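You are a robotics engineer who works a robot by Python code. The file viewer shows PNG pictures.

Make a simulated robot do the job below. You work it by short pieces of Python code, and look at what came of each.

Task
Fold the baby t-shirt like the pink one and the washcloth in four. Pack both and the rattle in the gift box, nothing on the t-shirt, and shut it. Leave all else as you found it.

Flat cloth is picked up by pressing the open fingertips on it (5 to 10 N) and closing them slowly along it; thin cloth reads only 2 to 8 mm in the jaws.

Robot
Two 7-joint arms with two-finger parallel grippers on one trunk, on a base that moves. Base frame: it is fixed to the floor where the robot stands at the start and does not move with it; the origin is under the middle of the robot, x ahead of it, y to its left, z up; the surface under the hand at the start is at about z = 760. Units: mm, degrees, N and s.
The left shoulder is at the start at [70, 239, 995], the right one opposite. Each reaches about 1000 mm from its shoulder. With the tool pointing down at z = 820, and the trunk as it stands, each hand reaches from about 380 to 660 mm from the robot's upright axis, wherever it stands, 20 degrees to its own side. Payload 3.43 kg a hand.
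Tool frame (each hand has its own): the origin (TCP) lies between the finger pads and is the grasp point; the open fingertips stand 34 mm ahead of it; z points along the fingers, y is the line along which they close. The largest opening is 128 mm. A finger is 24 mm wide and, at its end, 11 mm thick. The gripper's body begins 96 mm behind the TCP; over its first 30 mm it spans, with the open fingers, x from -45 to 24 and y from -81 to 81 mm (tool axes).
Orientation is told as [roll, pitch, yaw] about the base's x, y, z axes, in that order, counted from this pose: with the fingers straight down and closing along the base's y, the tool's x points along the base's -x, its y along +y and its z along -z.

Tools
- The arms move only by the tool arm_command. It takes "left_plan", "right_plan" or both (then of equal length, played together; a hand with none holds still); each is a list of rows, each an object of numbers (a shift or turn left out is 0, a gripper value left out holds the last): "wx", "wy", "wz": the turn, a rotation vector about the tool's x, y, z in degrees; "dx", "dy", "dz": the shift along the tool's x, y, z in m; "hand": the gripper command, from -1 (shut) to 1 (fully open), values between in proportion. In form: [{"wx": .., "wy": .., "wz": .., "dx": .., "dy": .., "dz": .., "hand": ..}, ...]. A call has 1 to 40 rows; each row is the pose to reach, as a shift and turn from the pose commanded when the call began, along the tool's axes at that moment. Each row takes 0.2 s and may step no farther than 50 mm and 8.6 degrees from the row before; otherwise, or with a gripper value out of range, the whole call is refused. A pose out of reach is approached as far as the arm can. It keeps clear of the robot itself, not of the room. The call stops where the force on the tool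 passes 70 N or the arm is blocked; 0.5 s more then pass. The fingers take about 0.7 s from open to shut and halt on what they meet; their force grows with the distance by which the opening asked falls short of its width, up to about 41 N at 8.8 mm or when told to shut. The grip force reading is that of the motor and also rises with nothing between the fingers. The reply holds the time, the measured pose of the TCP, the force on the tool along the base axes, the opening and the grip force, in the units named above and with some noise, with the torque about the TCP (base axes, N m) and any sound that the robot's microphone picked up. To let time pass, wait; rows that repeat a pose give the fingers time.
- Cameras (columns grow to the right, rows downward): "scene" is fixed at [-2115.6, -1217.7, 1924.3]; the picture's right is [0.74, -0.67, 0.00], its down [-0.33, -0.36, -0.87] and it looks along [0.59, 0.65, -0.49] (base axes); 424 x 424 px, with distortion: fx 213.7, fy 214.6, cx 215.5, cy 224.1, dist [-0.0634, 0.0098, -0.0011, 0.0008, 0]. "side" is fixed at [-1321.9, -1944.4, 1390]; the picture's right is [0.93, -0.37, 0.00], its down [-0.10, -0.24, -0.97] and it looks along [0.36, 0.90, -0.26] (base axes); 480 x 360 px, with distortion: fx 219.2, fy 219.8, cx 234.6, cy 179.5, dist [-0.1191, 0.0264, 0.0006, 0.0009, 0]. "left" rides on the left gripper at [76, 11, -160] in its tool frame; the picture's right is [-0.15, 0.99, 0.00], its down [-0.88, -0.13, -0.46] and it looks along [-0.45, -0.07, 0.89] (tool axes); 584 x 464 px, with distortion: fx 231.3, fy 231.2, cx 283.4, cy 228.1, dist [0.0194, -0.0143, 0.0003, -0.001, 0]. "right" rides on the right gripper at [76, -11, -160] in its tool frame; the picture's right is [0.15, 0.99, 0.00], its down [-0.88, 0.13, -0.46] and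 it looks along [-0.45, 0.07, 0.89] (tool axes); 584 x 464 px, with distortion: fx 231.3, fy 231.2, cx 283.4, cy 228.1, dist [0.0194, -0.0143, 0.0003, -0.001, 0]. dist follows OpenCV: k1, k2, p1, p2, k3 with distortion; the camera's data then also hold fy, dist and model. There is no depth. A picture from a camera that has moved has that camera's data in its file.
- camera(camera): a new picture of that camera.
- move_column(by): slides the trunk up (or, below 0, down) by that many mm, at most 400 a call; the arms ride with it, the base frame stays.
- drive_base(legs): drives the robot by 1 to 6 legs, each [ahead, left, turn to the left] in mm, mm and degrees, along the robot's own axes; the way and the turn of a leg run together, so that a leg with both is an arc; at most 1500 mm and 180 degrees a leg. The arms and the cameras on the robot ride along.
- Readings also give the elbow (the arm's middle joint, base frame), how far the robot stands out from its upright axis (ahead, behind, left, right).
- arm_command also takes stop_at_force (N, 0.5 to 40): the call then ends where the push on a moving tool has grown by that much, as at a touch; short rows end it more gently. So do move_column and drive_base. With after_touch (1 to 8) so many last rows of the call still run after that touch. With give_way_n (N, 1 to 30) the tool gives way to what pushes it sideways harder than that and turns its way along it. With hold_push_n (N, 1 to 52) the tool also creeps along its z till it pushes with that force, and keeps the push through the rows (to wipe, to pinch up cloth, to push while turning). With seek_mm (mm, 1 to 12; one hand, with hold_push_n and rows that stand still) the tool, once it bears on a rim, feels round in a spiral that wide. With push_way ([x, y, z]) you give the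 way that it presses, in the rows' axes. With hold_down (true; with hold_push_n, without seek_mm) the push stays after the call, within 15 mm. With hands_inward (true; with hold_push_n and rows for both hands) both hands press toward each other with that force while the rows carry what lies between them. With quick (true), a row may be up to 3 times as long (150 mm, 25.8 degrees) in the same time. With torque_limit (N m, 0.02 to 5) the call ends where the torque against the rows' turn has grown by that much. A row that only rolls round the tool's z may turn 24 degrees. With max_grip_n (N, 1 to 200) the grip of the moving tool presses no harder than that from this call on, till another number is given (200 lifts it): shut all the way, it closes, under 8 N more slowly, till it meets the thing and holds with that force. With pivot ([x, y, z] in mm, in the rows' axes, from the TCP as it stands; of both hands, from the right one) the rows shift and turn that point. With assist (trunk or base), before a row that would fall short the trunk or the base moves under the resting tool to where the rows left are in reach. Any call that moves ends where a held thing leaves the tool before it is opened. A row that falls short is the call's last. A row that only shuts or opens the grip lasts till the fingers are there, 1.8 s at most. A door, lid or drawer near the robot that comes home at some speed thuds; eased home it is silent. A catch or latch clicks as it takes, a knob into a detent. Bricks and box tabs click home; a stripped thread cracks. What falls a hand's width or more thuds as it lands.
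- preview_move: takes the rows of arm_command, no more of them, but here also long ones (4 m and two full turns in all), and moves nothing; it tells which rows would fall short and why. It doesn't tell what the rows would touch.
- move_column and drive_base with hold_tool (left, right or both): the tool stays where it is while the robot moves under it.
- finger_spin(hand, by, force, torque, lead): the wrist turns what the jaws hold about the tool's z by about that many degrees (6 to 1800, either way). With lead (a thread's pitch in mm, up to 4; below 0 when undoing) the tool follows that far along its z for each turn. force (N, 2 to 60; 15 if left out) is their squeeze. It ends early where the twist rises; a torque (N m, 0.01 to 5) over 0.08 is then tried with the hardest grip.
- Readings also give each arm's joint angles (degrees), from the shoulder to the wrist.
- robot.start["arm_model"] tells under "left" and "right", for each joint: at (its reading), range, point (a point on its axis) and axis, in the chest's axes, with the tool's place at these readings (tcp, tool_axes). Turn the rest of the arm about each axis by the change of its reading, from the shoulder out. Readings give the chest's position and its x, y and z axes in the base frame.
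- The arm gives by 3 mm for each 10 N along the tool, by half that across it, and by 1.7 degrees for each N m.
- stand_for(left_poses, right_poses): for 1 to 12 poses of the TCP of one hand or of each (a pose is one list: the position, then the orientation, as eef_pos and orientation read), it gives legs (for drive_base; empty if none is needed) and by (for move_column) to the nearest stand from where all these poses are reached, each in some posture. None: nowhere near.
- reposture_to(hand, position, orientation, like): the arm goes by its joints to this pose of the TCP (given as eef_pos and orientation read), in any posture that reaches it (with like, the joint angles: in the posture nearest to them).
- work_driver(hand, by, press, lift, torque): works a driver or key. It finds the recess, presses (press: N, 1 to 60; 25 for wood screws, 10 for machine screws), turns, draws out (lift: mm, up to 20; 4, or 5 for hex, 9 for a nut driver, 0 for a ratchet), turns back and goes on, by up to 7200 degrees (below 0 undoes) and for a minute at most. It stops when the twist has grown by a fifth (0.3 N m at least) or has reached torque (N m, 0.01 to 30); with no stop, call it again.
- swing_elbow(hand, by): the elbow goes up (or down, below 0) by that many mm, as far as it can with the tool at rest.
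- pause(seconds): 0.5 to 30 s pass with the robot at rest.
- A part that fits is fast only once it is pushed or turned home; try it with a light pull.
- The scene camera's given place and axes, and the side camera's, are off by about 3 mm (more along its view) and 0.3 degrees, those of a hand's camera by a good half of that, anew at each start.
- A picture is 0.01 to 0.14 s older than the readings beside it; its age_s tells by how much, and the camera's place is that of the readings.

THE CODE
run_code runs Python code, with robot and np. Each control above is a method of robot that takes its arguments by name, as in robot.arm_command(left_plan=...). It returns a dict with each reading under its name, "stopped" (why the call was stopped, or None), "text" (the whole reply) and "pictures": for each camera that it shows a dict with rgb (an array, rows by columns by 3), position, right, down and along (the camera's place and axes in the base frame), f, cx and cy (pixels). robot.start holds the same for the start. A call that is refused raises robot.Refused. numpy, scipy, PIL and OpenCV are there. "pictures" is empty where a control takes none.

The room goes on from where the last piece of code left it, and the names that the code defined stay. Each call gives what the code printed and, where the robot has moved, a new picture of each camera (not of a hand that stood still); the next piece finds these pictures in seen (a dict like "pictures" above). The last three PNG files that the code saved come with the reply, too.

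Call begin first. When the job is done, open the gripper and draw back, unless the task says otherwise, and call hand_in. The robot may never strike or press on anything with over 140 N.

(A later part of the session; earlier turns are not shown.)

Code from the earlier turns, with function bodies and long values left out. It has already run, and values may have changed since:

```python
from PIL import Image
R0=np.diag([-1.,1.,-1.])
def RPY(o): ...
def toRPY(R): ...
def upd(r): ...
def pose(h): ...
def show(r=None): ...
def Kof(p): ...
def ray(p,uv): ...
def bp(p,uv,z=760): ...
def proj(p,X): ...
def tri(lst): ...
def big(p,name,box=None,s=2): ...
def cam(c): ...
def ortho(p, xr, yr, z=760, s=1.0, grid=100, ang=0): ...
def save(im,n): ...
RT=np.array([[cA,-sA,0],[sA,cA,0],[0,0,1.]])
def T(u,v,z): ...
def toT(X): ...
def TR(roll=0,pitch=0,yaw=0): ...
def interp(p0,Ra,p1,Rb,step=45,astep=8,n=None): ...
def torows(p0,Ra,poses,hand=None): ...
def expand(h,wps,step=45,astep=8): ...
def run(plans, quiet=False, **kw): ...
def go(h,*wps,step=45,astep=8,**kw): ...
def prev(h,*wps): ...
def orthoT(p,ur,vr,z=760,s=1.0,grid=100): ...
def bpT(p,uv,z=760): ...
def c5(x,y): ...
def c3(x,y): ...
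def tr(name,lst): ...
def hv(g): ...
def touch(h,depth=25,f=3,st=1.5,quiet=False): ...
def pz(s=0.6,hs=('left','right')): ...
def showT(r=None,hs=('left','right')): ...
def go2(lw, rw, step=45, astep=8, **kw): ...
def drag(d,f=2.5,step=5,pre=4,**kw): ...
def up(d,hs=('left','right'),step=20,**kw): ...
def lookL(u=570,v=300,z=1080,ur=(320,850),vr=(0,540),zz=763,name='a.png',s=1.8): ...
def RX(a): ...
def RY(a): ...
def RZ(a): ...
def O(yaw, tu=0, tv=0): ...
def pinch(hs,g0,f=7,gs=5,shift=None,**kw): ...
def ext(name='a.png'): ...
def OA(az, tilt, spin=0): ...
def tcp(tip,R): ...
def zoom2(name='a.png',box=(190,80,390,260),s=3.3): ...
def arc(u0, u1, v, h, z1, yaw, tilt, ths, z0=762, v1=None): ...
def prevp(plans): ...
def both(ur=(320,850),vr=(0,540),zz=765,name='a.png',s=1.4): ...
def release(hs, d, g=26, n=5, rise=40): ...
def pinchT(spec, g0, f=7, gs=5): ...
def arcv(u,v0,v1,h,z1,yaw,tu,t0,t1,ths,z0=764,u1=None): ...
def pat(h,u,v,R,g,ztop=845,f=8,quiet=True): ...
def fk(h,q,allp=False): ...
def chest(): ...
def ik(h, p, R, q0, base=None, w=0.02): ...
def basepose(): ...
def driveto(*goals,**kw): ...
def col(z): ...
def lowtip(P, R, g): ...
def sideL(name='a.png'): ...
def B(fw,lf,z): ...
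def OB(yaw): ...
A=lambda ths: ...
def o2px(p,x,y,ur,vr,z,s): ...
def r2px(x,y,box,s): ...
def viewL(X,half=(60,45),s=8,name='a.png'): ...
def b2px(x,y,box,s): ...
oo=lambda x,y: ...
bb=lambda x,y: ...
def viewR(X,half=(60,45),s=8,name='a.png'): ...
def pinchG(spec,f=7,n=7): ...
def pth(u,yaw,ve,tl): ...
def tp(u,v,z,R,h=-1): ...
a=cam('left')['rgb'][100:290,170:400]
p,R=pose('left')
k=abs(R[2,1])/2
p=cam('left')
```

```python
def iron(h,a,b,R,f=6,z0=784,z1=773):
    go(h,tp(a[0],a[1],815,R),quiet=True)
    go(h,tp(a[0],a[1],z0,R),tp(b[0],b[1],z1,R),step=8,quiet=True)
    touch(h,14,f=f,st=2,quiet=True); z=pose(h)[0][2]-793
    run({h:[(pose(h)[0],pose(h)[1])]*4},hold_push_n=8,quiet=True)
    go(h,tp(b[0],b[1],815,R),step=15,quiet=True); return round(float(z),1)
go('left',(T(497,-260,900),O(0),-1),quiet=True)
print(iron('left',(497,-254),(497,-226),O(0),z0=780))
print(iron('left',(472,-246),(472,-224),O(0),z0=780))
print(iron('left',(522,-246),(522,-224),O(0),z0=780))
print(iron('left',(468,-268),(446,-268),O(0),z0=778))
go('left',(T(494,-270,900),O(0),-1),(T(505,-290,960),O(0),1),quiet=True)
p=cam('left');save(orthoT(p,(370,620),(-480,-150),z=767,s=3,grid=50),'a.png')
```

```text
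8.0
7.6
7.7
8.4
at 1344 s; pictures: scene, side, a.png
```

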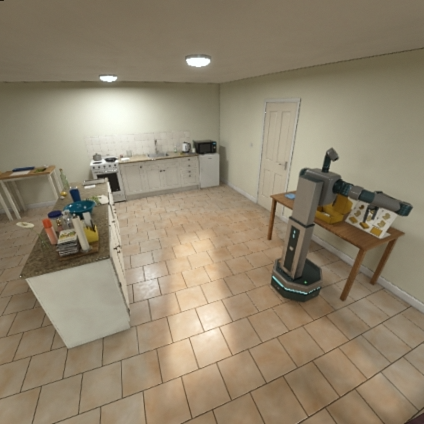

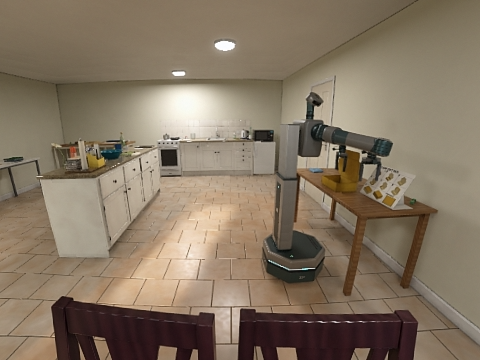

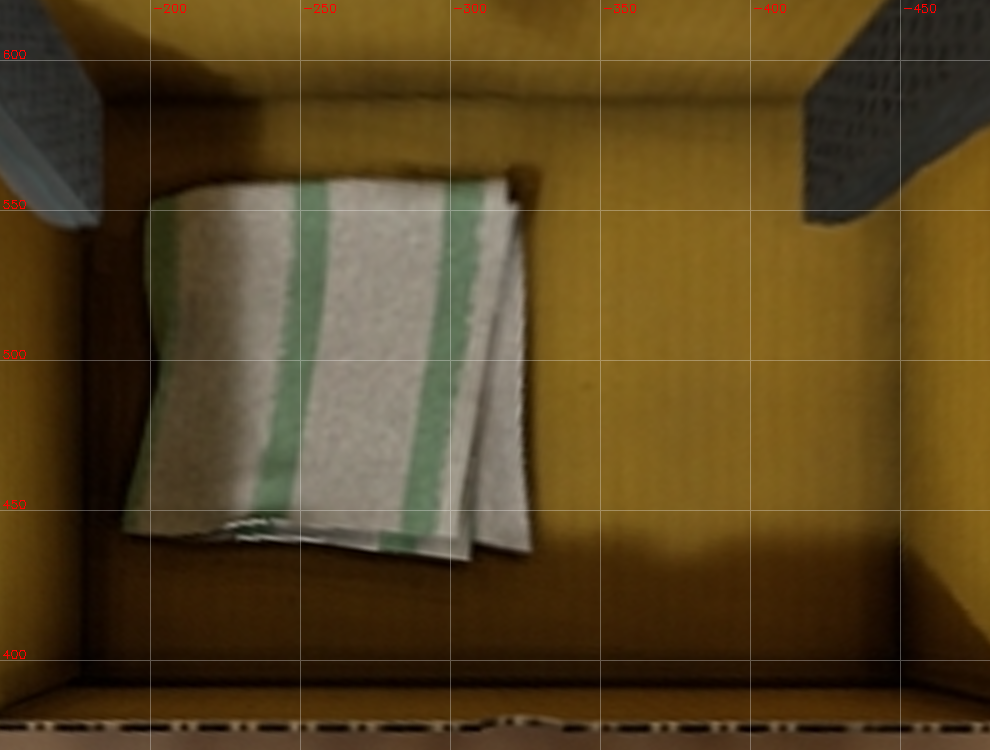

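```python
go('left',(T(470,-260,950),O(0),hv(30)),(T(445,-245,930),O(84),hv(30)),(T(443,-240,850),O(84),hv(30)),(T(443,-240,825),O(84),hv(30)),step=20)
p=cam('left');save(orthoT(p,(400,590),(-360,-170),z=769,s=4.5,grid=20),'a.png')
a=p['rgb'][100:270,170:390];Image.fromarray(a).resize((990,765),Image.BICUBIC).save('b.png')
```

```text
left T [ 442.9 -238.5  824.5] [ 0.2 -0.4 83.9] F [ 0.5 -0.6  0.3] gap 29.7 gf 0.1 J [  57   50  -92  123 -123   80  -20] elb [ 335.   72. 1141.]
     | t 1349.1 | base [  21. -476.] 0.3 chest 1305.6 ['stops so far: 1, the hardest at 72 N']
at 1349 s; pictures: scene, left, side, a.png, b.png
```

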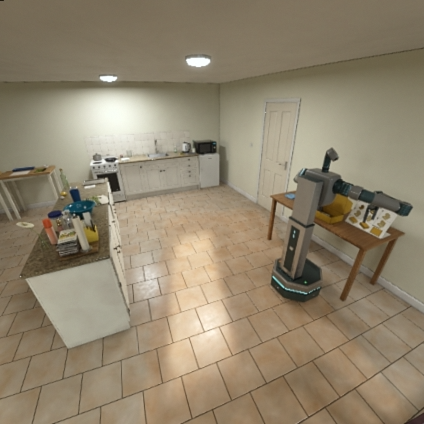

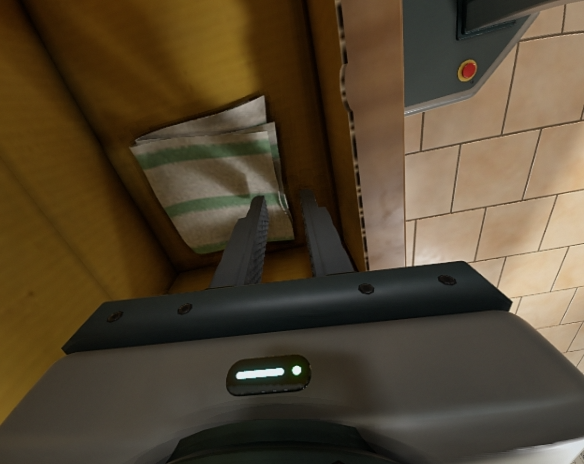

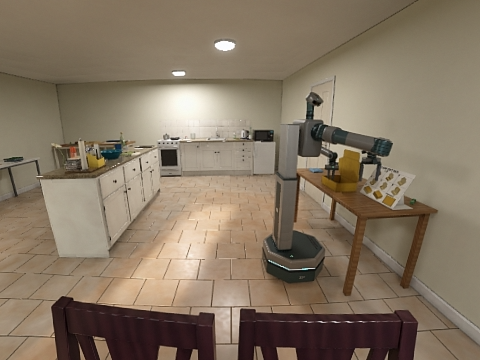

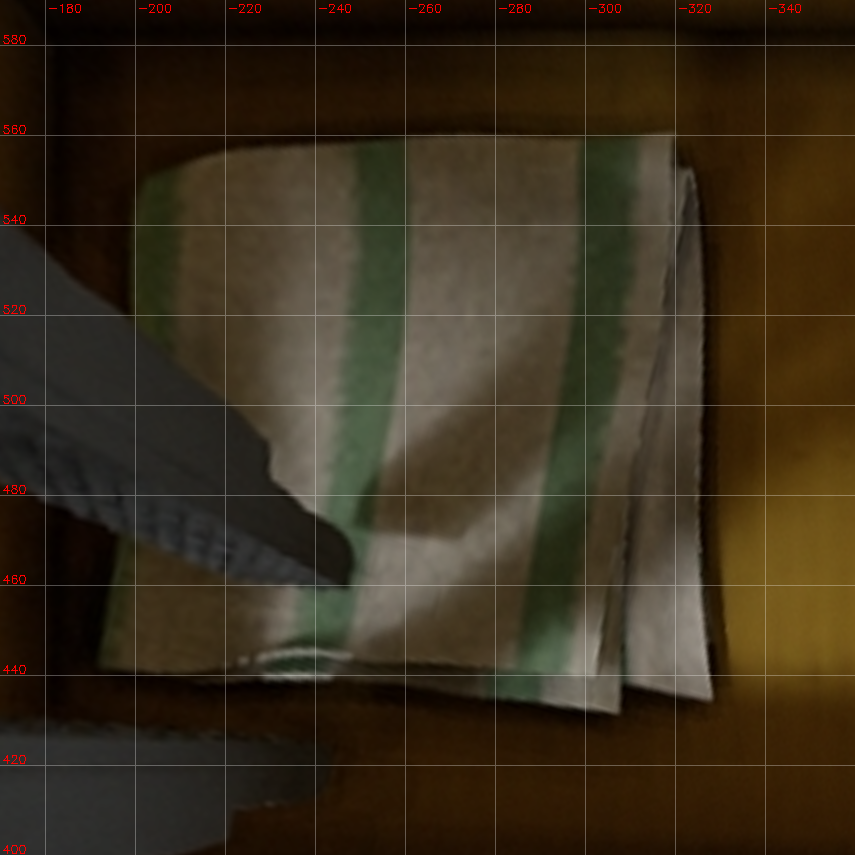

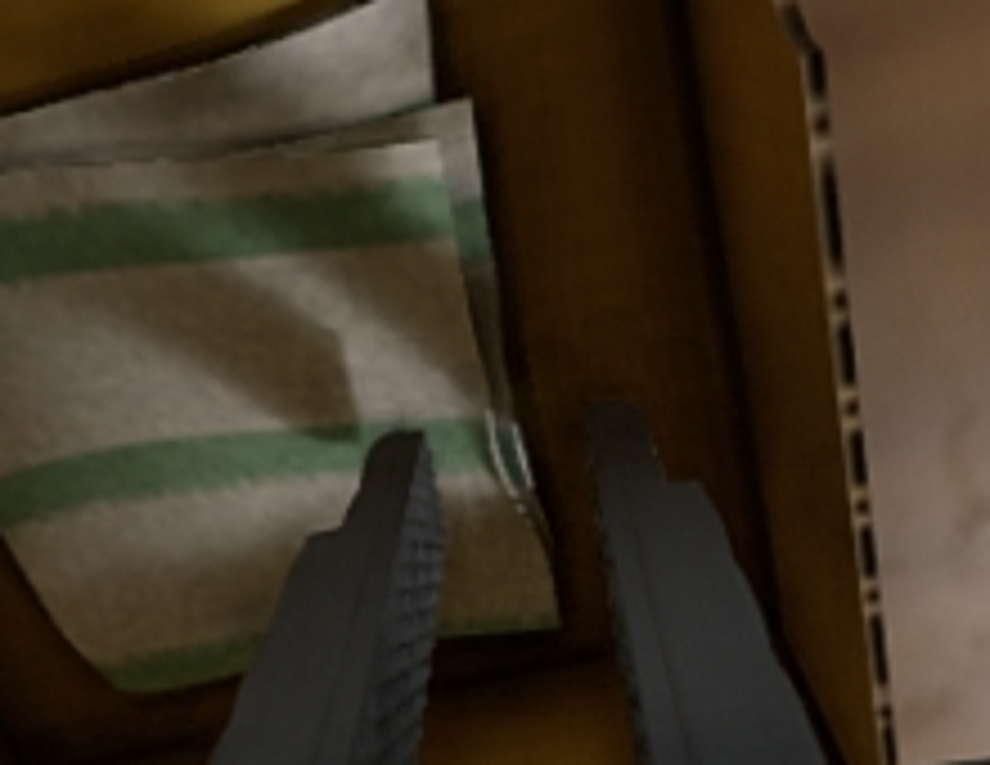

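```python
go('left',(T(444,-238,803),O(84)),step=6,stop_at_force=3)
p,R=pose('left')
run({'left':[(p+T(1.2*i,0,0),R,hv(g)) for i,g in enumerate((24,18,12,6))]+[(p+T(5,0,0),R,-1)]*5})
go('left',(T(451,-238,820),O(84)),step=5)
p=cam('left');a=p['rgb'][80:270,150:390];Image.fromarray(a).resize((1080,855),Image.BICUBIC).point(lambda x:min(255,x*1.7)).save('b.png')
```

```text
left T [ 444.8 -238.1  804.1] [-0.1 -0.1 84. ] F [ 0.  -0.8 -0.1] gap 29.7 gf 0.0 J [  55   50  -92  121 -125   78  -21] elb [ 334.   69. 1132.]
     | t 1350.5 | base [  21. -476.] 0.3 chest 1305.5 ['stops so far: 1, the hardest at 72 N']
left T [ 449.1 -238.5  803.5] [-0.5 -0.1 84. ] F [ 0.2  0.9 -0.1] gap 2.0 gf 41.0 J [  55   49  -92  120 -125   77  -21] elb [ 335.   67. 1129.]
     | t 1352.4 | base [  21. -476.] 0.3 chest 1305.5 ['stops so far: 1, the hardest at 72 N']
left T [ 451.6 -238.7  820. ] [ 0.3 -0.1 84. ] F [ 0.5  0.7 -1.3] gap 2.0 gf 41.2 J [  57   50  -92  121 -123   79  -21] elb [ 339.   71. 1139.]
     | t 1353.6 | base [  21. -476.] 0.3 chest 1305.5 ['stops so far: 1, the hardest at 72 N']
at 1354 s; pictures: scene, left, side, b.png
```

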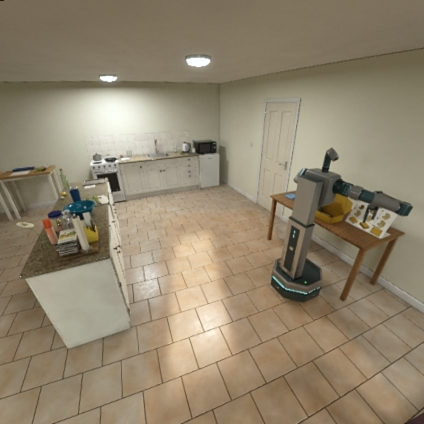

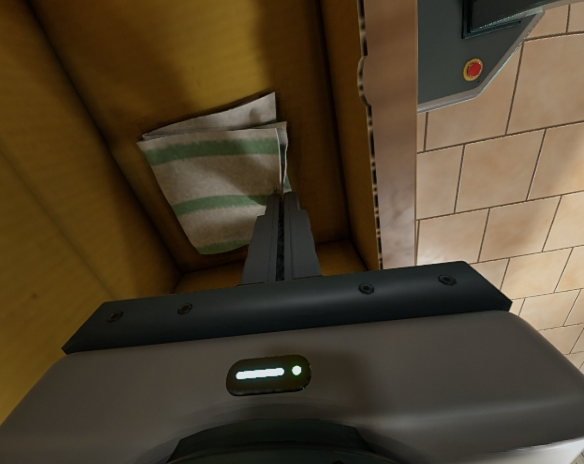

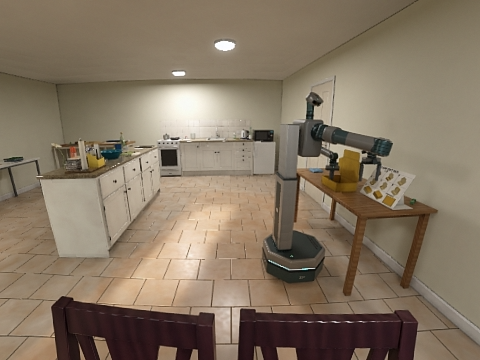

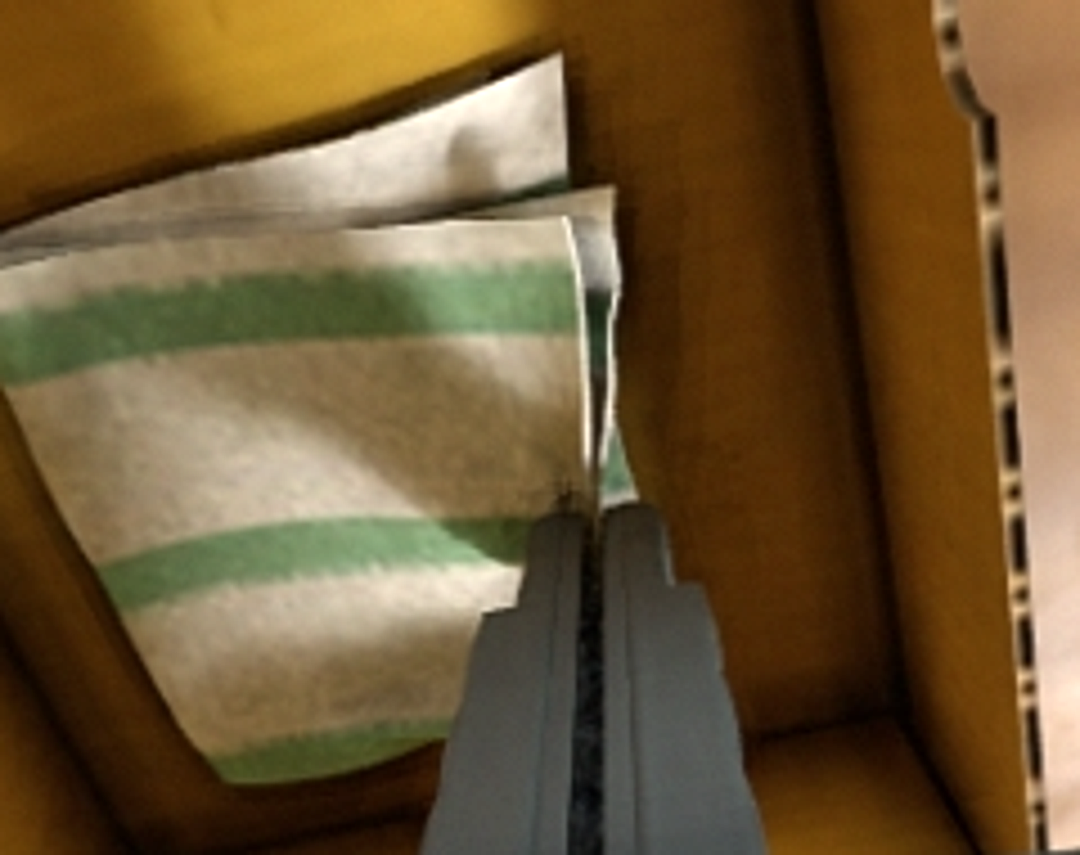

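```python
go('left',tp(462,-240,808,O(86)),tp(478,-246,830,O(89)),tp(478,-256,830,O(92)),tp(460,-259,805,O(92)),tp(451,-259,785,O(92,5)),tp(449,-258,773,O(92,8)),step=7)
p=cam('left');save(orthoT(p,(400,590),(-360,-170),z=769,s=4.5,grid=20),'a.png')
```

```text
left T [ 444.1 -258.6  807.3] [-8.1  0.5 92.4] F [ 0.1 -0.1  0.3] gap 2.0 gf 41.0 J [  52   48  -92  126 -137   79   -6] elb [ 329.   66. 1114.]
     | t 1358.3 | base [  21. -476.] 0.3 chest 1305.3 ['stops so far: 1, the hardest at 72 N']
at 1358 s; pictures: scene, left, side, a.png
```

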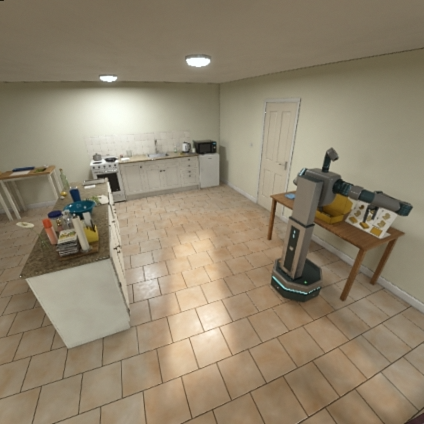

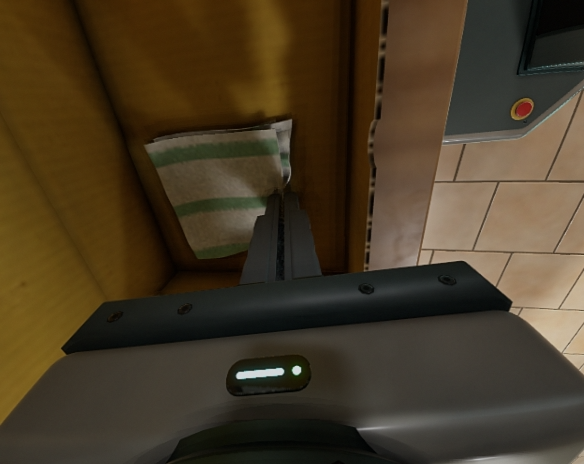

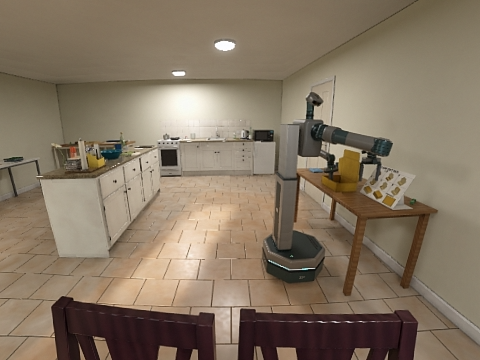

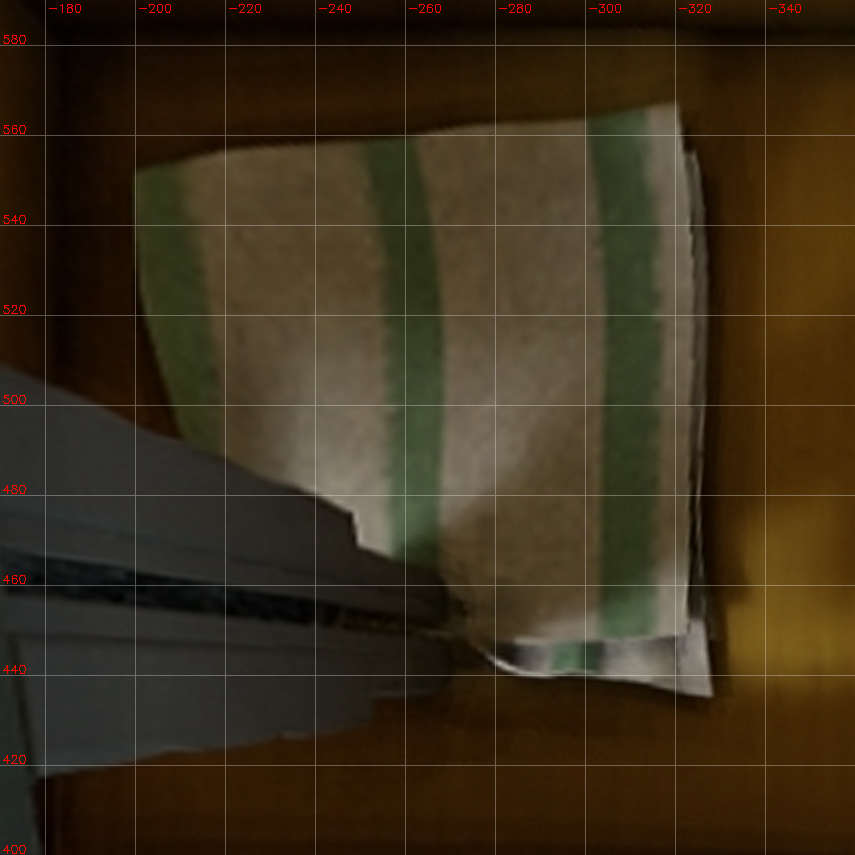

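```python
go('left',tp(446,-258,772,O(92,8)),step=3,quiet=True)
p,R=pose('left');k=abs(R[2,1])/2
run({'left':[(p+[0,0,x*k],R,hv(x)) for x in (8,14,20)]+[(p+T(-2.5*i,0,20*k+3*i),O(92,8-1.3*i),hv(20)) for i in range(1,7)]+[(p+T(-10,0,20*k+40),O(92),hv(20))]},quiet=True)
go('left',(T(450,-258,850),O(92),-1),quiet=True)
print(pat('left',449,-258,O(92),0,ztop=840))
go('left',(T(460,-262,930),O(92),-1),(T(490,-280,950),O(0),-1),(T(505,-290,960),O(0),1),quiet=True)
p=cam('left');save(np.clip(orthoT(p,(370,620),(-480,-150),z=767,s=3,grid=50)*1.4,0,255).astype(np.uint8),'a.png')
```

```text
8.3
at 1372 s; pictures: scene, left, side, a.png
```

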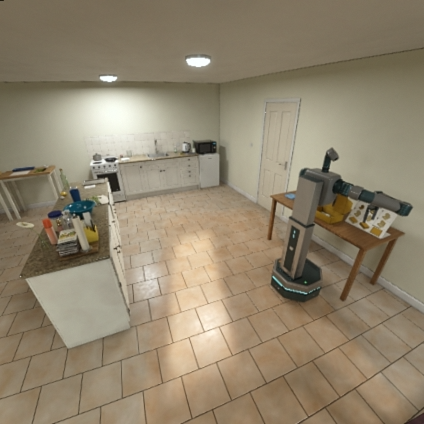

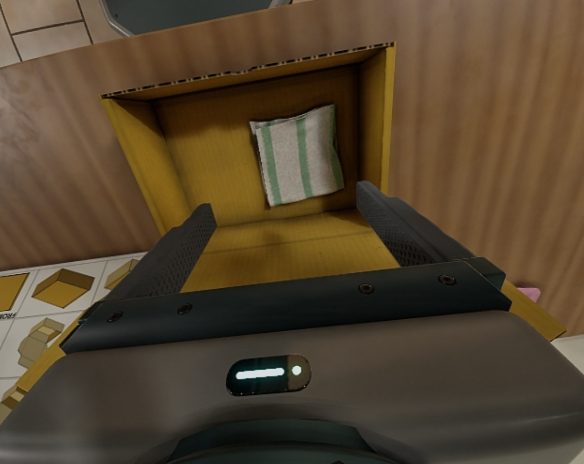

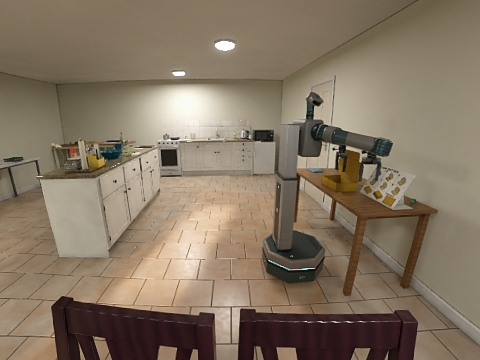

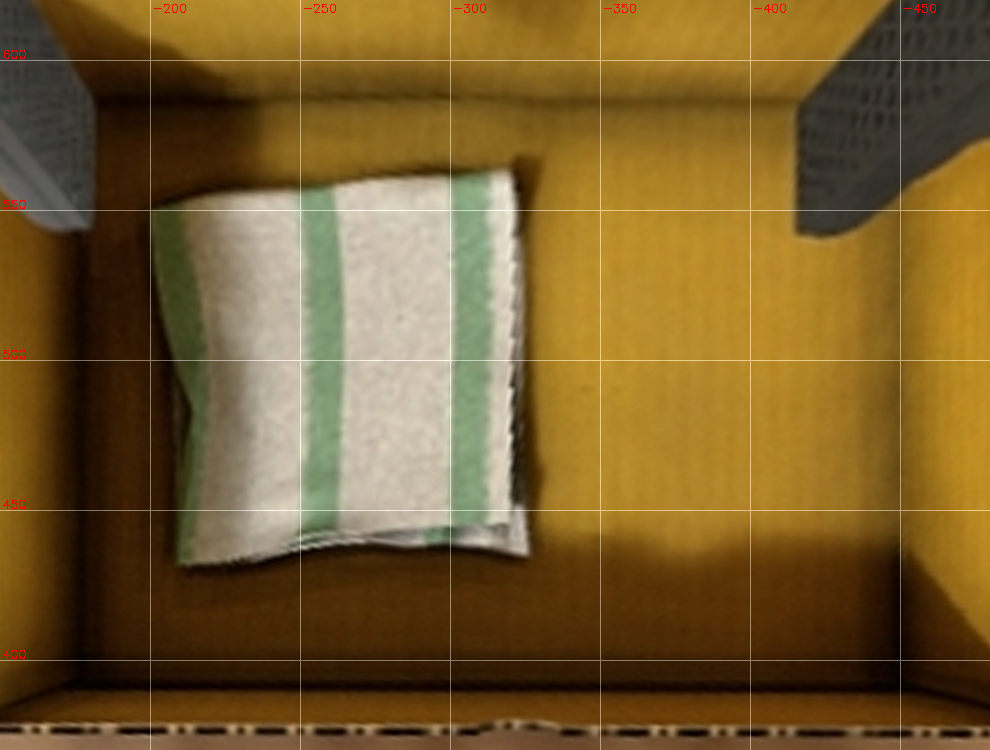

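```python
go('left',(T(440,-260,1010),O(60),1),quiet=True)
driveto((30,400,0))
prev('left',(T(520,700,950),O(150,0,-20)),(T(560,700,880),O(240,0,-50)),(T(560,680,820),O(300,0,-75)),(T(560,640,800),O(360,0,-85)),(T(560,580,790),O(360,0,-90)))
```

```text
left T [ 447.8  616.3 1009.3] [ 0.  -0.3 60.2] F [ 0.3 -0.3 -0.3] gap 128.0 gf 0.0 J [  76   50  -85  137 -101   93  -34] elb [ 388.  949. 1236.]
right T [444.4  62.  999. ] [  0.1   0.  -90.2] F [-0.2  0.8  0.1] gap 127.9 gf 0.1 J [  72   70  -82  135 -101   88  -24] elb [ 271. -227. 1256.]
     | t 1378.7 | base [ 26. 399.] 0.6 chest 1308.2 ['stops so far: 1, the hardest at 72 N']
left hand would fall short: row 11, 12 (row 11: joint 3, 5 at its end (1 is at the shoulder); short by 1.0 mm and 20.0 degrees; another posture of the arm reaches the last pose; with assist the robot looks for a place from which the rows are in reach)
at 1379 s; pictures: scene, right, left, side
```

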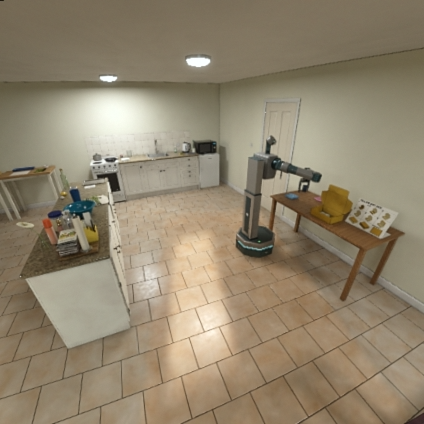

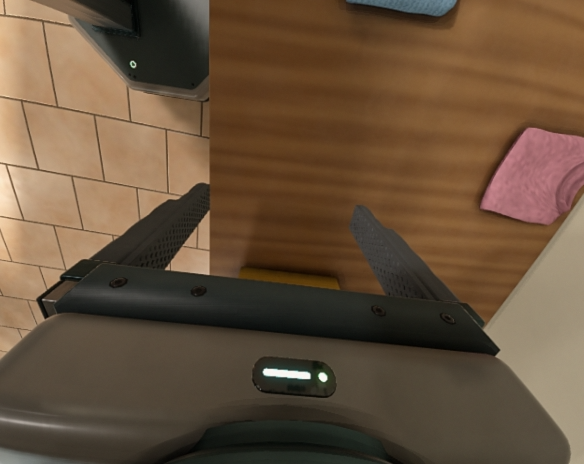

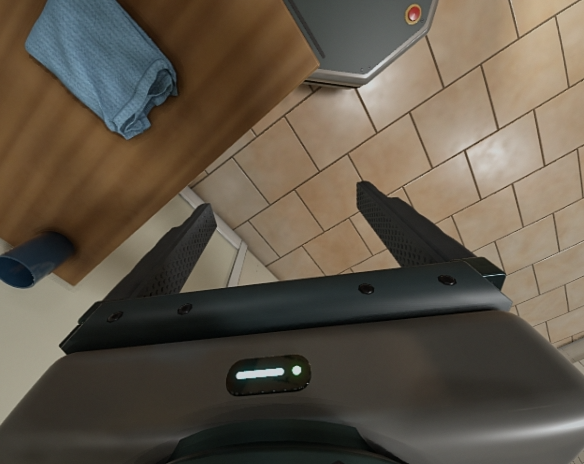

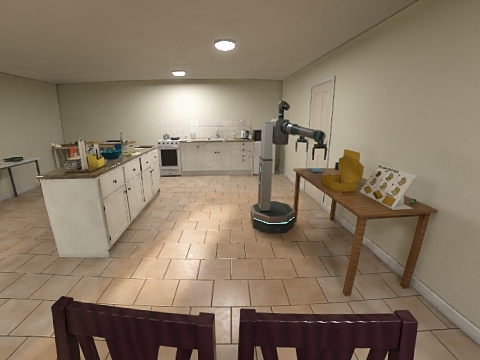

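```python
def sim(h,wps,q0,base=None,show=True):
    q=np.array(q0,float);pp=None;out=[]
    for (p,R) in wps:
        segs=[(p,R)] if pp is None else interp(pp[0],pp[1],p,R,40,12)
        worst=0
        for a,b in segs:
            q,e,pts=ik(h,a,b,q,base);worst=max(worst,e)
        pp=(p,R);out.append(q)
        if show: print(np.round(toT(p)),np.round(q).astype(int),'err %.1f'%worst,'elb',np.round(pts[3]),'wr',np.round(pts[5]))
    return q
q0=[31,33,-56,29,-28,97,-133]
def W(u,v,z,R): return (tcp(T(u,v,z),R),R)
for base in [(26,400,0,1300),(26,500,0,1250),(80,500,0,1200)]:
    print(base)
    wps=[W(560,560,765,O(y,0,-90)) for y in (90,180,270,360)]+[W(560,520,830,O(360,0,-65)),W(560,470,885,O(360,0,-40)),W(560,430,910,O(360,0,-20)),W(560,430,930,O(360,0,0))]
    sim('left',wps,q0,base)
```

```text
(26, 400, 0, 1300)
[560. 594. 765.] [  30   32  -56   45  -28   83 -127] err 0.0 elb [300. 845. 980.] wr [560. 830. 765.]
[560. 594. 765.] [ 35  34 -72  45 -15  80 -43] err 0.0 elb [318. 855. 999.] wr [560. 830. 765.]
[560. 594. 765.] [ 40  35 -89  45  -1  80  41] err 0.0 elb [ 338.  859. 1019.] wr [560. 830. 765.]
[560. 594. 765.] [  46   34 -106   45   13   80  125] err 0.0 elb [ 361.  856. 1037.] wr [560. 830. 765.]
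[560. 551. 844.] [  71   47 -121   89    2   36  139] err 0.0 elb [ 390.  933. 1183.] wr [560. 765. 944.]
[560. 492. 911.] [ 102   29 -147  108   -3    9  167] err 0.0 elb [ 475.  837. 1356.] wr [ 560.  643. 1092.]
[560. 442. 942.] [ 107   20 -147  110    0    3  172] err 62.4 elb [ 496.  772. 1392.] wr [ 555.  575. 1124.]
[560. 430. 964.] [ 106   11 -129  106   99  -52   86] err 0.0 elb [ 510.  697. 1402.] wr [ 560.  430. 1200.]
(26, 500, 0, 1250)
[560. 594. 765.] [  28   33  -58   67  -30   64 -118] err 0.0 elb [291. 952. 929.] wr [560. 830. 765.]
[560. 594. 765.] [ 38  36 -78  67 -11  60 -39] err 0.0 elb [326. 968. 966.] wr [560. 830. 765.]
[560. 594. 765.] [ 48  36 -99  67   8  60  39] err 0.0 elb [ 364.  970. 1003.] wr [560. 830. 765.]
[560. 594. 765.] [  58   34 -119   67   27   63  117] err 0.0 elb [ 403.  955. 1037.] wr [560. 830. 765.]
[560. 551. 844.] [  82   37 -131   98   26   25  127] err 0.0 elb [ 449.  978. 1182.] wr [560. 765. 944.]
[560. 492. 911.] [ 109   16 -147  110   35    6  143] err 0.0 elb [ 500.  841. 1360.] wr [ 560.  643. 1092.]
[560. 442. 942.] [ 103   13 -121  106   97  -40   86] err 15.9 elb [ 513.  813. 1329.] wr [ 560.  522. 1164.]
[560. 430. 964.] [ 108    1 -122   97  107  -58   86] err 0.0 elb [ 509.  719. 1369.] wr [ 560.  430. 1200.]
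(80, 500, 0, 1200)
[560. 594. 765.] [  24   42  -58   87  -29   54 -115] err 0.0 elb [ 305. 1007.  899.] wr [560. 830. 765.]
[560. 594. 765.] [ 37  46 -81  87  -9  49 -40] err 0.0 elb [ 352. 1025.  947.] wr [560. 830. 765.]
[560. 594. 765.] [  52   45 -104   87   13   50   33] err 0.0 elb [ 401. 1023.  993.] wr [560. 830. 765.]
[560. 594. 765.] [  64   41 -126   87   33   55  108] err 0.0 elb [ 451. 1001. 1035.] wr [560. 830. 765.]
[560. 551. 844.] [  89   41 -134  113   36   17  116] err 0.0 elb [ 488. 1006. 1169.] wr [560. 765. 944.]
[560. 492. 911.] [ 114   20 -143  122   50   -2  130] err 0.0 elb [ 536.  868. 1344.] wr [ 560.  643. 1092.]
[560. 442. 942.] [ 117    9 -129  116  102  -29   94] err 0.1 elb [ 539.  783. 1379.] wr [ 560.  522. 1164.]
[560. 430. 964.] [ 121   -2 -125  107  117  -50   89] err 0.0 elb [ 527.  698. 1403.] wr [ 560.  430. 1200.]
at 1379 s; pictures: none, as the robot has not moved
```

```python
def Rs(th,a=15): return RT@RX(th)@RY(-a)@RZ(180)@R0
print(np.round(toT(Rs(-90)[:,2]),2),np.round(toT(Rs(-90)[:,0]),2))
for base in [(26,400,0,1300),(26,400,0,1230)]:
    print(base)
    wps=[W(560,560,765,O(90,0,-90)),W(560,545,765,Rs(-90)),W(560,520,830,Rs(-65)),W(560,470,885,Rs(-40)),W(560,430,910,Rs(-20)),W(560,430,930,Rs(0)),W(500,430,1010,Rs(0))]
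    q=sim('left',wps,q0,base)
for base in [(0,-500,0,1300),(0,-620,0,1300),(-40,-620,0,1250)]:
    print(base)
    wps=[W(500,-200,1000,Rs(0)),W(500,-200,900,Rs(0)),W(500,-250,870,Rs(25)),W(500,-315,795,Rs(50))]
    sim('left',wps,q,base)
```

```text
[ 0.26 -0.97 -0.  ] [0.97 0.26 0.  ]
(26, 400, 0, 1300)
[560. 594. 765.] [  30   32  -56   45  -28   83 -127] err 0.0 elb [300. 845. 980.] wr [560. 830. 765.]
[551. 578. 765.] [ 26  41 -68  64  -6  59 -48] err 0.0 elb [259. 897. 995.] wr [490. 806. 765.]
[551. 550. 844.] [ 49  55 -92 100 -21  18 -28] err 0.0 elb [ 302.  973. 1120.] wr [490. 756. 940.]
[551. 491. 910.] [  99   34 -143  120   -2  -16  -19] err 0.0 elb [ 461.  868. 1330.] wr [ 490.  638. 1085.]
[551. 441. 941.] [ 112   12 -147  122   36  -26  -34] err 0.0 elb [ 499.  712. 1433.] wr [ 490.  519. 1155.]
[551. 430. 963.] [ 120   -4 -147  117   73  -32  -57] err 0.0 elb [ 480.  591. 1488.] wr [ 490.  430. 1191.]
[ 491.  430. 1043.] [ 131   -3 -141  129   80  -34  -55] err 0.0 elb [ 433.  599. 1564.] wr [ 430.  430. 1271.]
(26, 400, 0, 1230)
[560. 594. 765.] [  29   41  -56   65  -27   73 -119] err 0.0 elb [278. 900. 938.] wr [560. 830. 765.]
[551. 578. 765.] [ 29  49 -71  80  -2  50 -46] err 0.0 elb [255. 942. 967.] wr [490. 806. 765.]
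[551. 550. 844.] [  62   59 -101  109  -19   14  -23] err 0.0 elb [ 313.  992. 1107.] wr [490. 756. 940.]
[551. 491. 910.] [ 110   34 -147  125    1  -14  -15] err 0.0 elb [ 450.  864. 1333.] wr [ 490.  638. 1085.]
[551. 441. 941.] [ 122   11 -147  125   47  -22  -40] err 0.0 elb [ 469.  710. 1433.] wr [ 490.  519. 1155.]
[551. 430. 963.] [ 129   -3 -144  120   88  -31  -69] err 0.0 elb [ 446.  605. 1477.] wr [ 490.  430. 1191.]
[ 491.  430. 1043.] [ 140    1 -137  129   98  -35  -71] err 0.0 elb [ 390.  626. 1544.] wr [ 430.  430. 1271.]
(0, -500, 0, 1300)
[ 491. -200. 1033.] [ 127   49 -147  134   71  -52  -95] err 0.0 elb [ 321.   55. 1454.] wr [ 430. -200. 1261.]
[ 491. -200.  933.] [ 111   48 -146  130   54  -50  -86] err 0.0 elb [ 361.   48. 1380.] wr [ 430. -200. 1161.]
[ 491. -264.  900.] [ 101   20 -142  125   61  -74  -71] err 0.0 elb [ 478. -132. 1352.] wr [ 430. -360. 1106.]
[ 491. -340.  816.] [  84   -5 -144   98   75  -91  -74] err 0.0 elb [ 491. -317. 1231.] wr [ 430. -515.  963.]
(0, -620, 0, 1300)
[ 491. -200. 1033.] [ 131   71 -147  128   76  -60 -124] err 0.0 elb [ 205.   22. 1381.] wr [ 430. -200. 1261.]
[ 491. -200.  933.] [ 115   68 -147  124   62  -50 -115] err 0.0 elb [ 245.   11. 1349.] wr [ 430. -200. 1161.]
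[ 491. -264.  900.] [ 100   41 -142  127   50  -76  -85] err 0.0 elb [ 405. -110. 1332.] wr [ 430. -360. 1106.]
[ 491. -340.  816.] [  82   14 -141  107   60  -96  -76] err 0.0 elb [ 484. -297. 1216.] wr [ 430. -515.  963.]
(-40, -620, 0, 1250)
[ 491. -200. 1033.] [ 136   65 -147  122   86  -60 -129] err 0.0 elb [ 184.    4. 1371.] wr [ 430. -200. 1261.]
[ 491. -200.  933.] [ 122   64 -147  120   73  -51 -122] err 0.0 elb [ 218.   -0. 1333.] wr [ 430. -200. 1161.]
[ 491. -264.  900.] [ 109   39 -144  124   59  -72  -91] err 0.0 elb [ 364. -121. 1337.] wr [ 430. -360. 1106.]
[ 491. -340.  816.] [  91   12 -144  107   66  -91  -80] err 0.0 elb [ 454. -309. 1230.] wr [ 430. -515.  963.]
at 1379 s; pictures: none, as the robot has not moved
```

```python
for base,a in [((46,300,0,1300),10),((46,250,0,1250),10),((0,280,0,1250),10)]:
    print(base,a)
    wps=[W(560,560,765,O(90,0,-90)),W(560,545,765,Rs(-90,a)),W(560,520,830,Rs(-65,a)),W(560,470,885,Rs(-40,a)),W(560,430,910,Rs(-20,a)),W(560,430,930,Rs(0,a)),W(500,430,1010,Rs(0,a))]
    q=sim('left',wps,q0,base)
for base in [(0,-500,0,1300),(0,-620,0,1300),(-40,-620,0,1250)]:
    print(base)
    wps=[W(500,-200,1000,Rs(0,a)),W(500,-200,900,Rs(0,a)),W(500,-250,870,Rs(25,a)),W(500,-315,795,Rs(50,a))]
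    sim('left',wps,q,base)
```

```text
(46, 300, 0, 1300) 10
[560. 594. 765.] [  31   35  -56   33  -28   96 -131] err 0.0 elb [320. 765. 995.] wr [560. 830. 765.]
[554. 578. 765.] [ 27  43 -67  52  -9  77 -46] err 0.0 elb [ 280.  814. 1010.] wr [513. 811. 765.]
[554. 550. 844.] [ 40  62 -78  93 -28  38 -24] err 0.0 elb [ 269.  905. 1128.] wr [513. 761. 942.]
[554. 492. 911.] [  71   61 -103  117  -95   30   54] err 0.0 elb [ 339.  900. 1218.] wr [ 513.  641. 1089.]
[554. 441. 941.] [  79   48 -101  125 -115   57   84] err 0.0 elb [ 422.  838. 1236.] wr [ 513.  521. 1160.]
[554. 430. 963.] [  87   34 -105  124 -112   78   93] err 0.0 elb [ 487.  758. 1273.] wr [ 513.  430. 1196.]
[ 494.  430. 1043.] [  94   35 -100  136 -103   84  102] err 0.0 elb [ 484.  763. 1324.] wr [ 453.  430. 1276.]
(46, 250, 0, 1250) 10
[560. 594. 765.] [  30   43  -55   42  -25   96 -127] err 0.0 elb [302. 763. 974.] wr [560. 830. 765.]
[554. 578. 765.] [ 29  51 -68  58  -7  78 -44] err 0.0 elb [ 270.  806. 1000.] wr [513. 811. 765.]
[554. 550. 844.] [ 42  68 -76  95 -28  44 -22] err 0.0 elb [ 248.  878. 1116.] wr [513. 761. 942.]
[554. 492. 911.] [ 67  69 -89 119 -84  40  43] err 0.0 elb [ 289.  878. 1177.] wr [ 513.  641. 1089.]
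[554. 441. 941.] [  77   56  -90  127 -106   64   74] err 0.0 elb [ 377.  829. 1192.] wr [ 513.  521. 1160.]
[554. 430. 963.] [  86   43  -95  128 -107   85   86] err 0.0 elb [ 450.  761. 1223.] wr [ 513.  430. 1196.]
[ 494.  430. 1043.] [ 94  44 -90 139 -96  91  94] err 0.0 elb [ 445.  768. 1274.] wr [ 453.  430. 1276.]
(0, 280, 0, 1250) 10
[560. 594. 765.] [  37   36  -56   31  -27   99 -126] err 0.0 elb [303. 750. 970.] wr [560. 830. 765.]
[554. 578. 765.] [ 33  45 -67  52 -10  78 -40] err 0.0 elb [257. 805. 986.] wr [513. 811. 765.]
[554. 550. 844.] [ 47  62 -78  90 -30  44 -17] err 0.0 elb [ 241.  886. 1099.] wr [513. 761. 942.]
[554. 492. 911.] [ 75  61 -97 112 -82  38  44] err 0.0 elb [ 296.  882. 1186.] wr [ 513.  641. 1089.]
[554. 441. 941.] [  86   49 -100  119 -102   58   74] err 0.0 elb [ 375.  824. 1221.] wr [ 513.  521. 1160.]
[554. 430. 963.] [  93   37 -104  118 -103   77   84] err 0.0 elb [ 434.  752. 1265.] wr [ 513.  430. 1196.]
[ 494.  430. 1043.] [ 101   39 -100  130  -94   83   91] err 0.0 elb [ 419.  764. 1316.] wr [ 453.  430. 1276.]
(0, -500, 0, 1300)
[ 494. -200. 1033.] [  97   61 -106  131 -103   78   71] err 0.0 elb [ 307.  100. 1321.] wr [ 453. -200. 1266.]
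[ 494. -200.  933.] [  87   59 -110  127 -116   70   74] err 0.0 elb [ 319.   91. 1274.] wr [ 453. -200. 1166.]
[ 494. -264.  900.] [  83   33 -116  121 -119   94   93] err 0.0 elb [ 443.  -51. 1244.] wr [ 453. -362. 1111.]
[ 494. -341.  817.] [  72    7 -123   95 -116  109   96] err 0.0 elb [ 474. -237. 1152.] wr [ 453. -519.  966.]
(0, -620, 0, 1300)
[ 494. -200. 1033.] [  98   76 -105  124 -100   76   50] err 0.0 elb [ 208.   29. 1310.] wr [ 453. -200. 1266.]
[ 494. -200.  933.] [  88   73 -111  121 -111   65   53] err 0.0 elb [ 226.   22. 1282.] wr [ 453. -200. 1166.]
[ 494. -264.  900.] [  83   50 -116  124 -127   90   79] err 0.0 elb [ 363.  -68. 1251.] wr [ 453. -362. 1111.]
[ 494. -341.  817.] [  71   23 -122  104 -127  110   91] err 0.0 elb [ 449. -236. 1152.] wr [ 453. -519.  966.]
(-40, -620, 0, 1250)
[ 494. -200. 1033.] [ 102   72 -102  118  -94   81   46] err 0.0 elb [ 195.   18. 1276.] wr [ 453. -200. 1266.]
[ 494. -200.  933.] [  92   70 -107  116 -104   70   49] err 0.0 elb [ 204.   15. 1246.] wr [ 453. -200. 1166.]
[ 494. -264.  900.] [  89   50 -113  120 -120   91   73] err 0.0 elb [ 331.  -71. 1232.] wr [ 453. -362. 1111.]
[ 494. -341.  817.] [  77   23 -121  104 -123  109   86] err 0.0 elb [ 422. -234. 1146.] wr [ 453. -519.  966.]
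at 1379 s; pictures: none, as the robot has not moved
```

```python
driveto((25,285,0))
col(1260)
go('left',(T(560,520,950),O(90),1),quiet=True)
go('right',(T(520,150,930),O(-90),1),(T(560,230,900),O(-90),1),quiet=True)
a=orthoT(cam('left'),(440,680),(230,600),z=760,s=2.2,grid=50);b=orthoT(cam('right'),(440,680),(230,600),z=778,s=2.2,grid=50)
save(np.hstack([a,b]),'a.png')
```

```text
left T [ 445.2  504.  1009.3] [ 0.  -0.2 60.2] F [1.6 0.3 0.8] gap 128.0 gf 0.1 J [  76   50  -85  137 -101   93  -34] elb [ 383.  836. 1239.]
right T [ 443.1  -50.1 1000.6] [  0.1  -0.1 -90.2] F [ 1.1 -0.3  0.3] gap 127.9 gf 0.0 J [  72   70  -82  135 -101   88  -24] elb [ 270. -342. 1255.]
     | t 1380.7 | base [ 23. 288.] 0.4 chest 1307.8 ['stops so far: 1, the hardest at 72 N']
left T [445.5 503.2 961.1] [ 0.  -0.2 60.2] F [-0.5  0.4  0. ] gap 128.0 gf 0.0 J [  76   50  -85  136 -101   93  -34] elb [ 384.  835. 1186.]
right T [442.7 -50.5 953. ] [  0.1  -0.1 -90.2] F [-0.2  0.3 -0.2] gap 127.9 gf 0.0 J [  72   70  -83  135 -102   88  -24] elb [ 269. -341. 1209.]
     | t 1382.0 | base [ 23. 288.] 0.4 chest 1261.5 ['stops so far: 1, the hardest at 72 N']
at 1386 s; pictures: scene, right, left, side, a.png
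```

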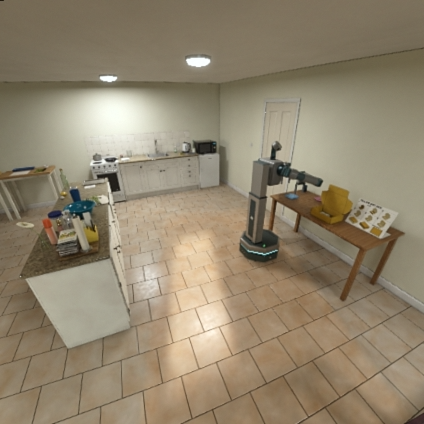

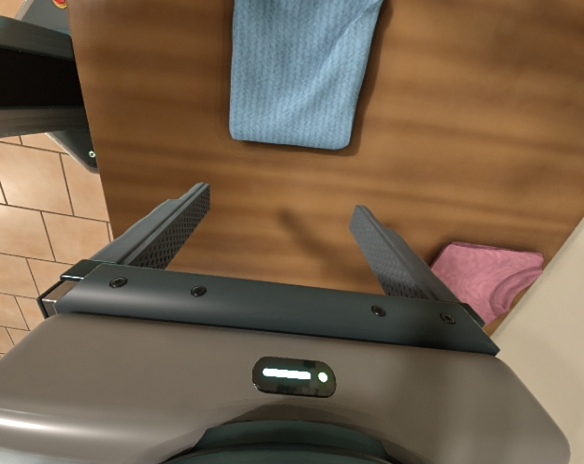

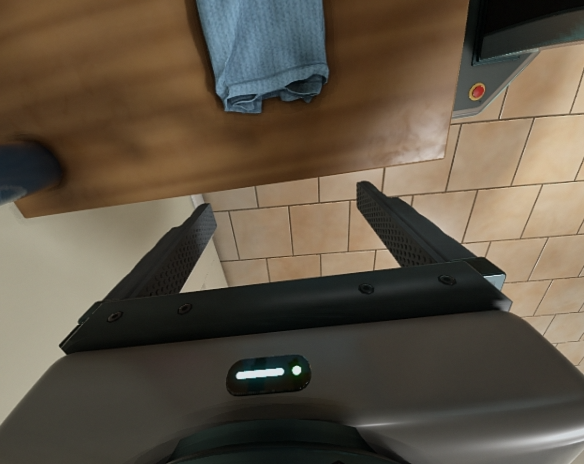

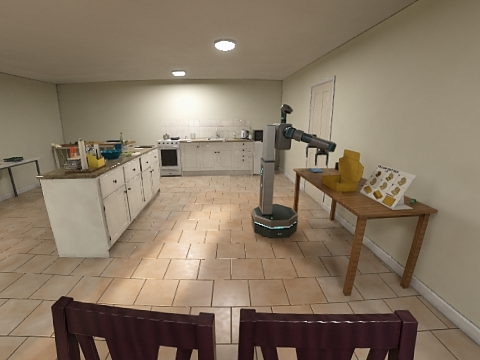

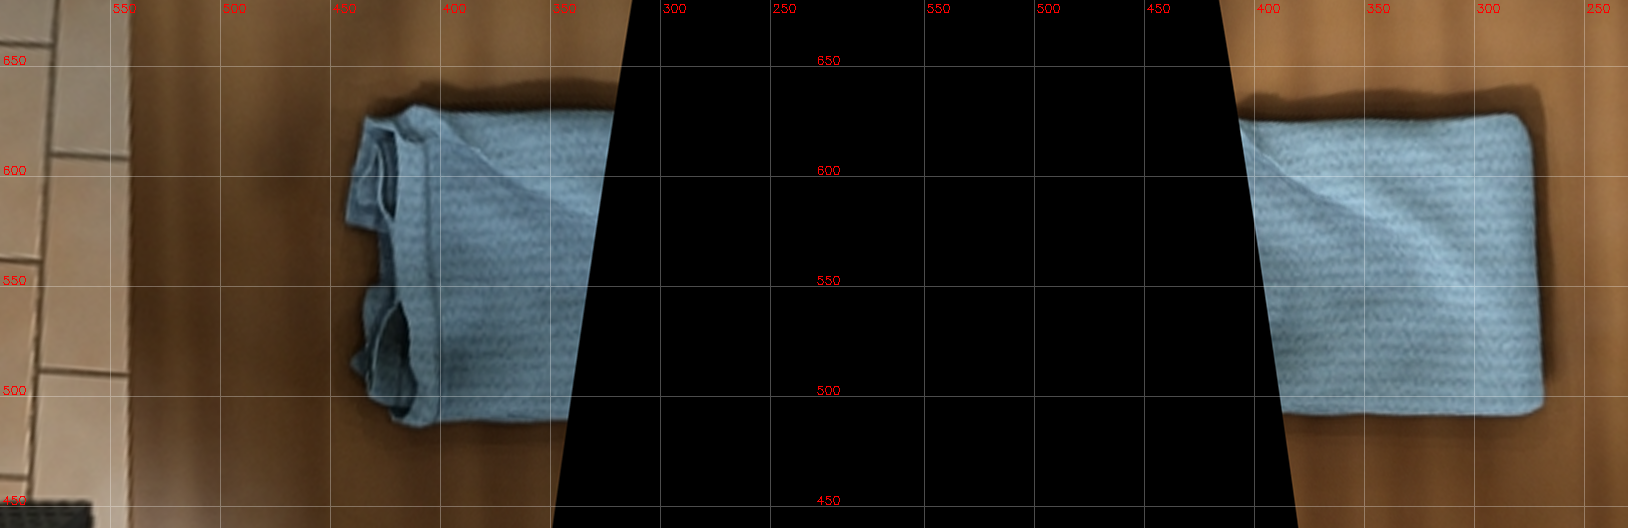

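```python
A=10
go('left',(T(560,620,900),O(90,0,-45),hv(60)),(T(555,660,820),O(90,0,-85),hv(60)),tp(550,620,790,Rs(-90,A),hv(60)))
go('left',tp(558,550,783,Rs(-90,A),hv(60)),step=10,stop_at_force=5)
```

```text
left T [544.9 651.7 790.1] [  90.4   -0.2 -170.3] F [-0.2 -0.8 -0.1] gap 59.8 gf 0.0 J [ 33  52 -72  52  -4  84 -43] elb [ 257.  848. 1022.]
     | t 1392.3 | base [ 23. 288.] 0.4 chest 1259.0 ['stops so far: 1, the hardest at 72 N']
left T [551.4 584.5 784.4] [  90.1    0.  -169.9] F [ 0.4  0.2 -0.1] gap 59.8 gf 0.0 J [ 32  50 -71  62  -5  73 -43] elb [ 258.  840. 1014.]
     | t 1395.8 | base [ 23. 288.] 0.4 chest 1259.0 ['stops so far: 1, the hardest at 72 N']
at 1396 s; pictures: scene, left, side
```

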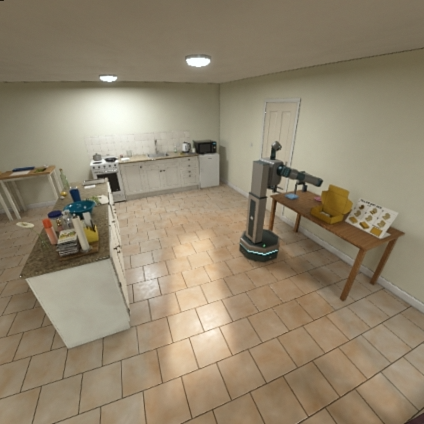

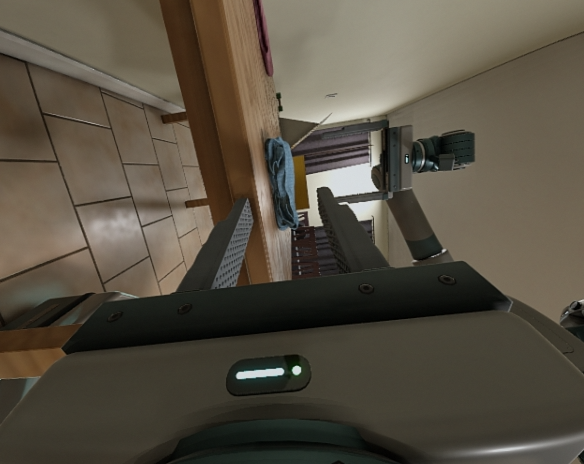

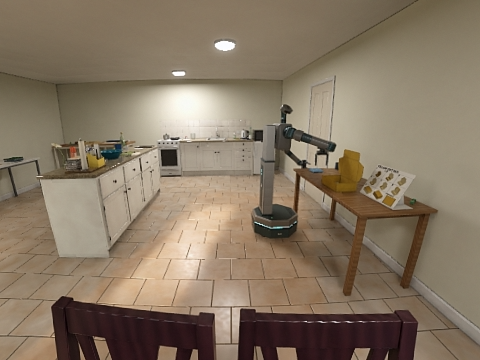

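```python
go('right',(T(560,340,860),O(-90),hv(70)),(T(560,340,835),O(-90),hv(70)),quiet=True,step=25)
touch('right',42,f=2.5,st=2)
drag({'right':T(0,105,0)},f=3,step=4)
def vL(name='a.png',box=(200,100,380,280),s=5):
    a=cam('left')['rgb'][box[1]:box[3],box[0]:box[2]]
    Image.fromarray(a).resize((a.shape[1]*s,a.shape[0]*s),Image.LANCZOS).rotate(90-8.6,expand=True).save(name)
vL()
save(orthoT(cam('right'),(460,660),(380,620),z=778,s=3,grid=20),'b.png')
```

```text
right T [560.8 340.5 807.9] [  0.    0.2 -89.9] F [-0.6 -0.2  2.3] gap 69.7 gf 0.1 J [  65   10  -90   91 -114   86   -8] elb [ 485.   12. 1086.]
    stopped in row 16 (right hand): the force on the tool changed by as much as was asked; the commanded pose now  | t 1401.3 | base [ 23. 288.] 0.4 chest 1259.0 ['stops so far: 1, the hardest at 72 N']
right T [560.8 443.9 808.4] [ -0.1  -0.  -89.9] F [-0.8 -0.2  3.2] gap 69.7 gf 0.0 J [  66   -4  -90   77 -114   86   -8] elb [ 484.  115. 1081.]
     | t 1408.0 | base [ 23. 288.] 0.4 chest 1259.3 ['stops so far: 1, the hardest at 72 N']
at 1408 s; pictures: scene, right, side, a.png, b.png
```

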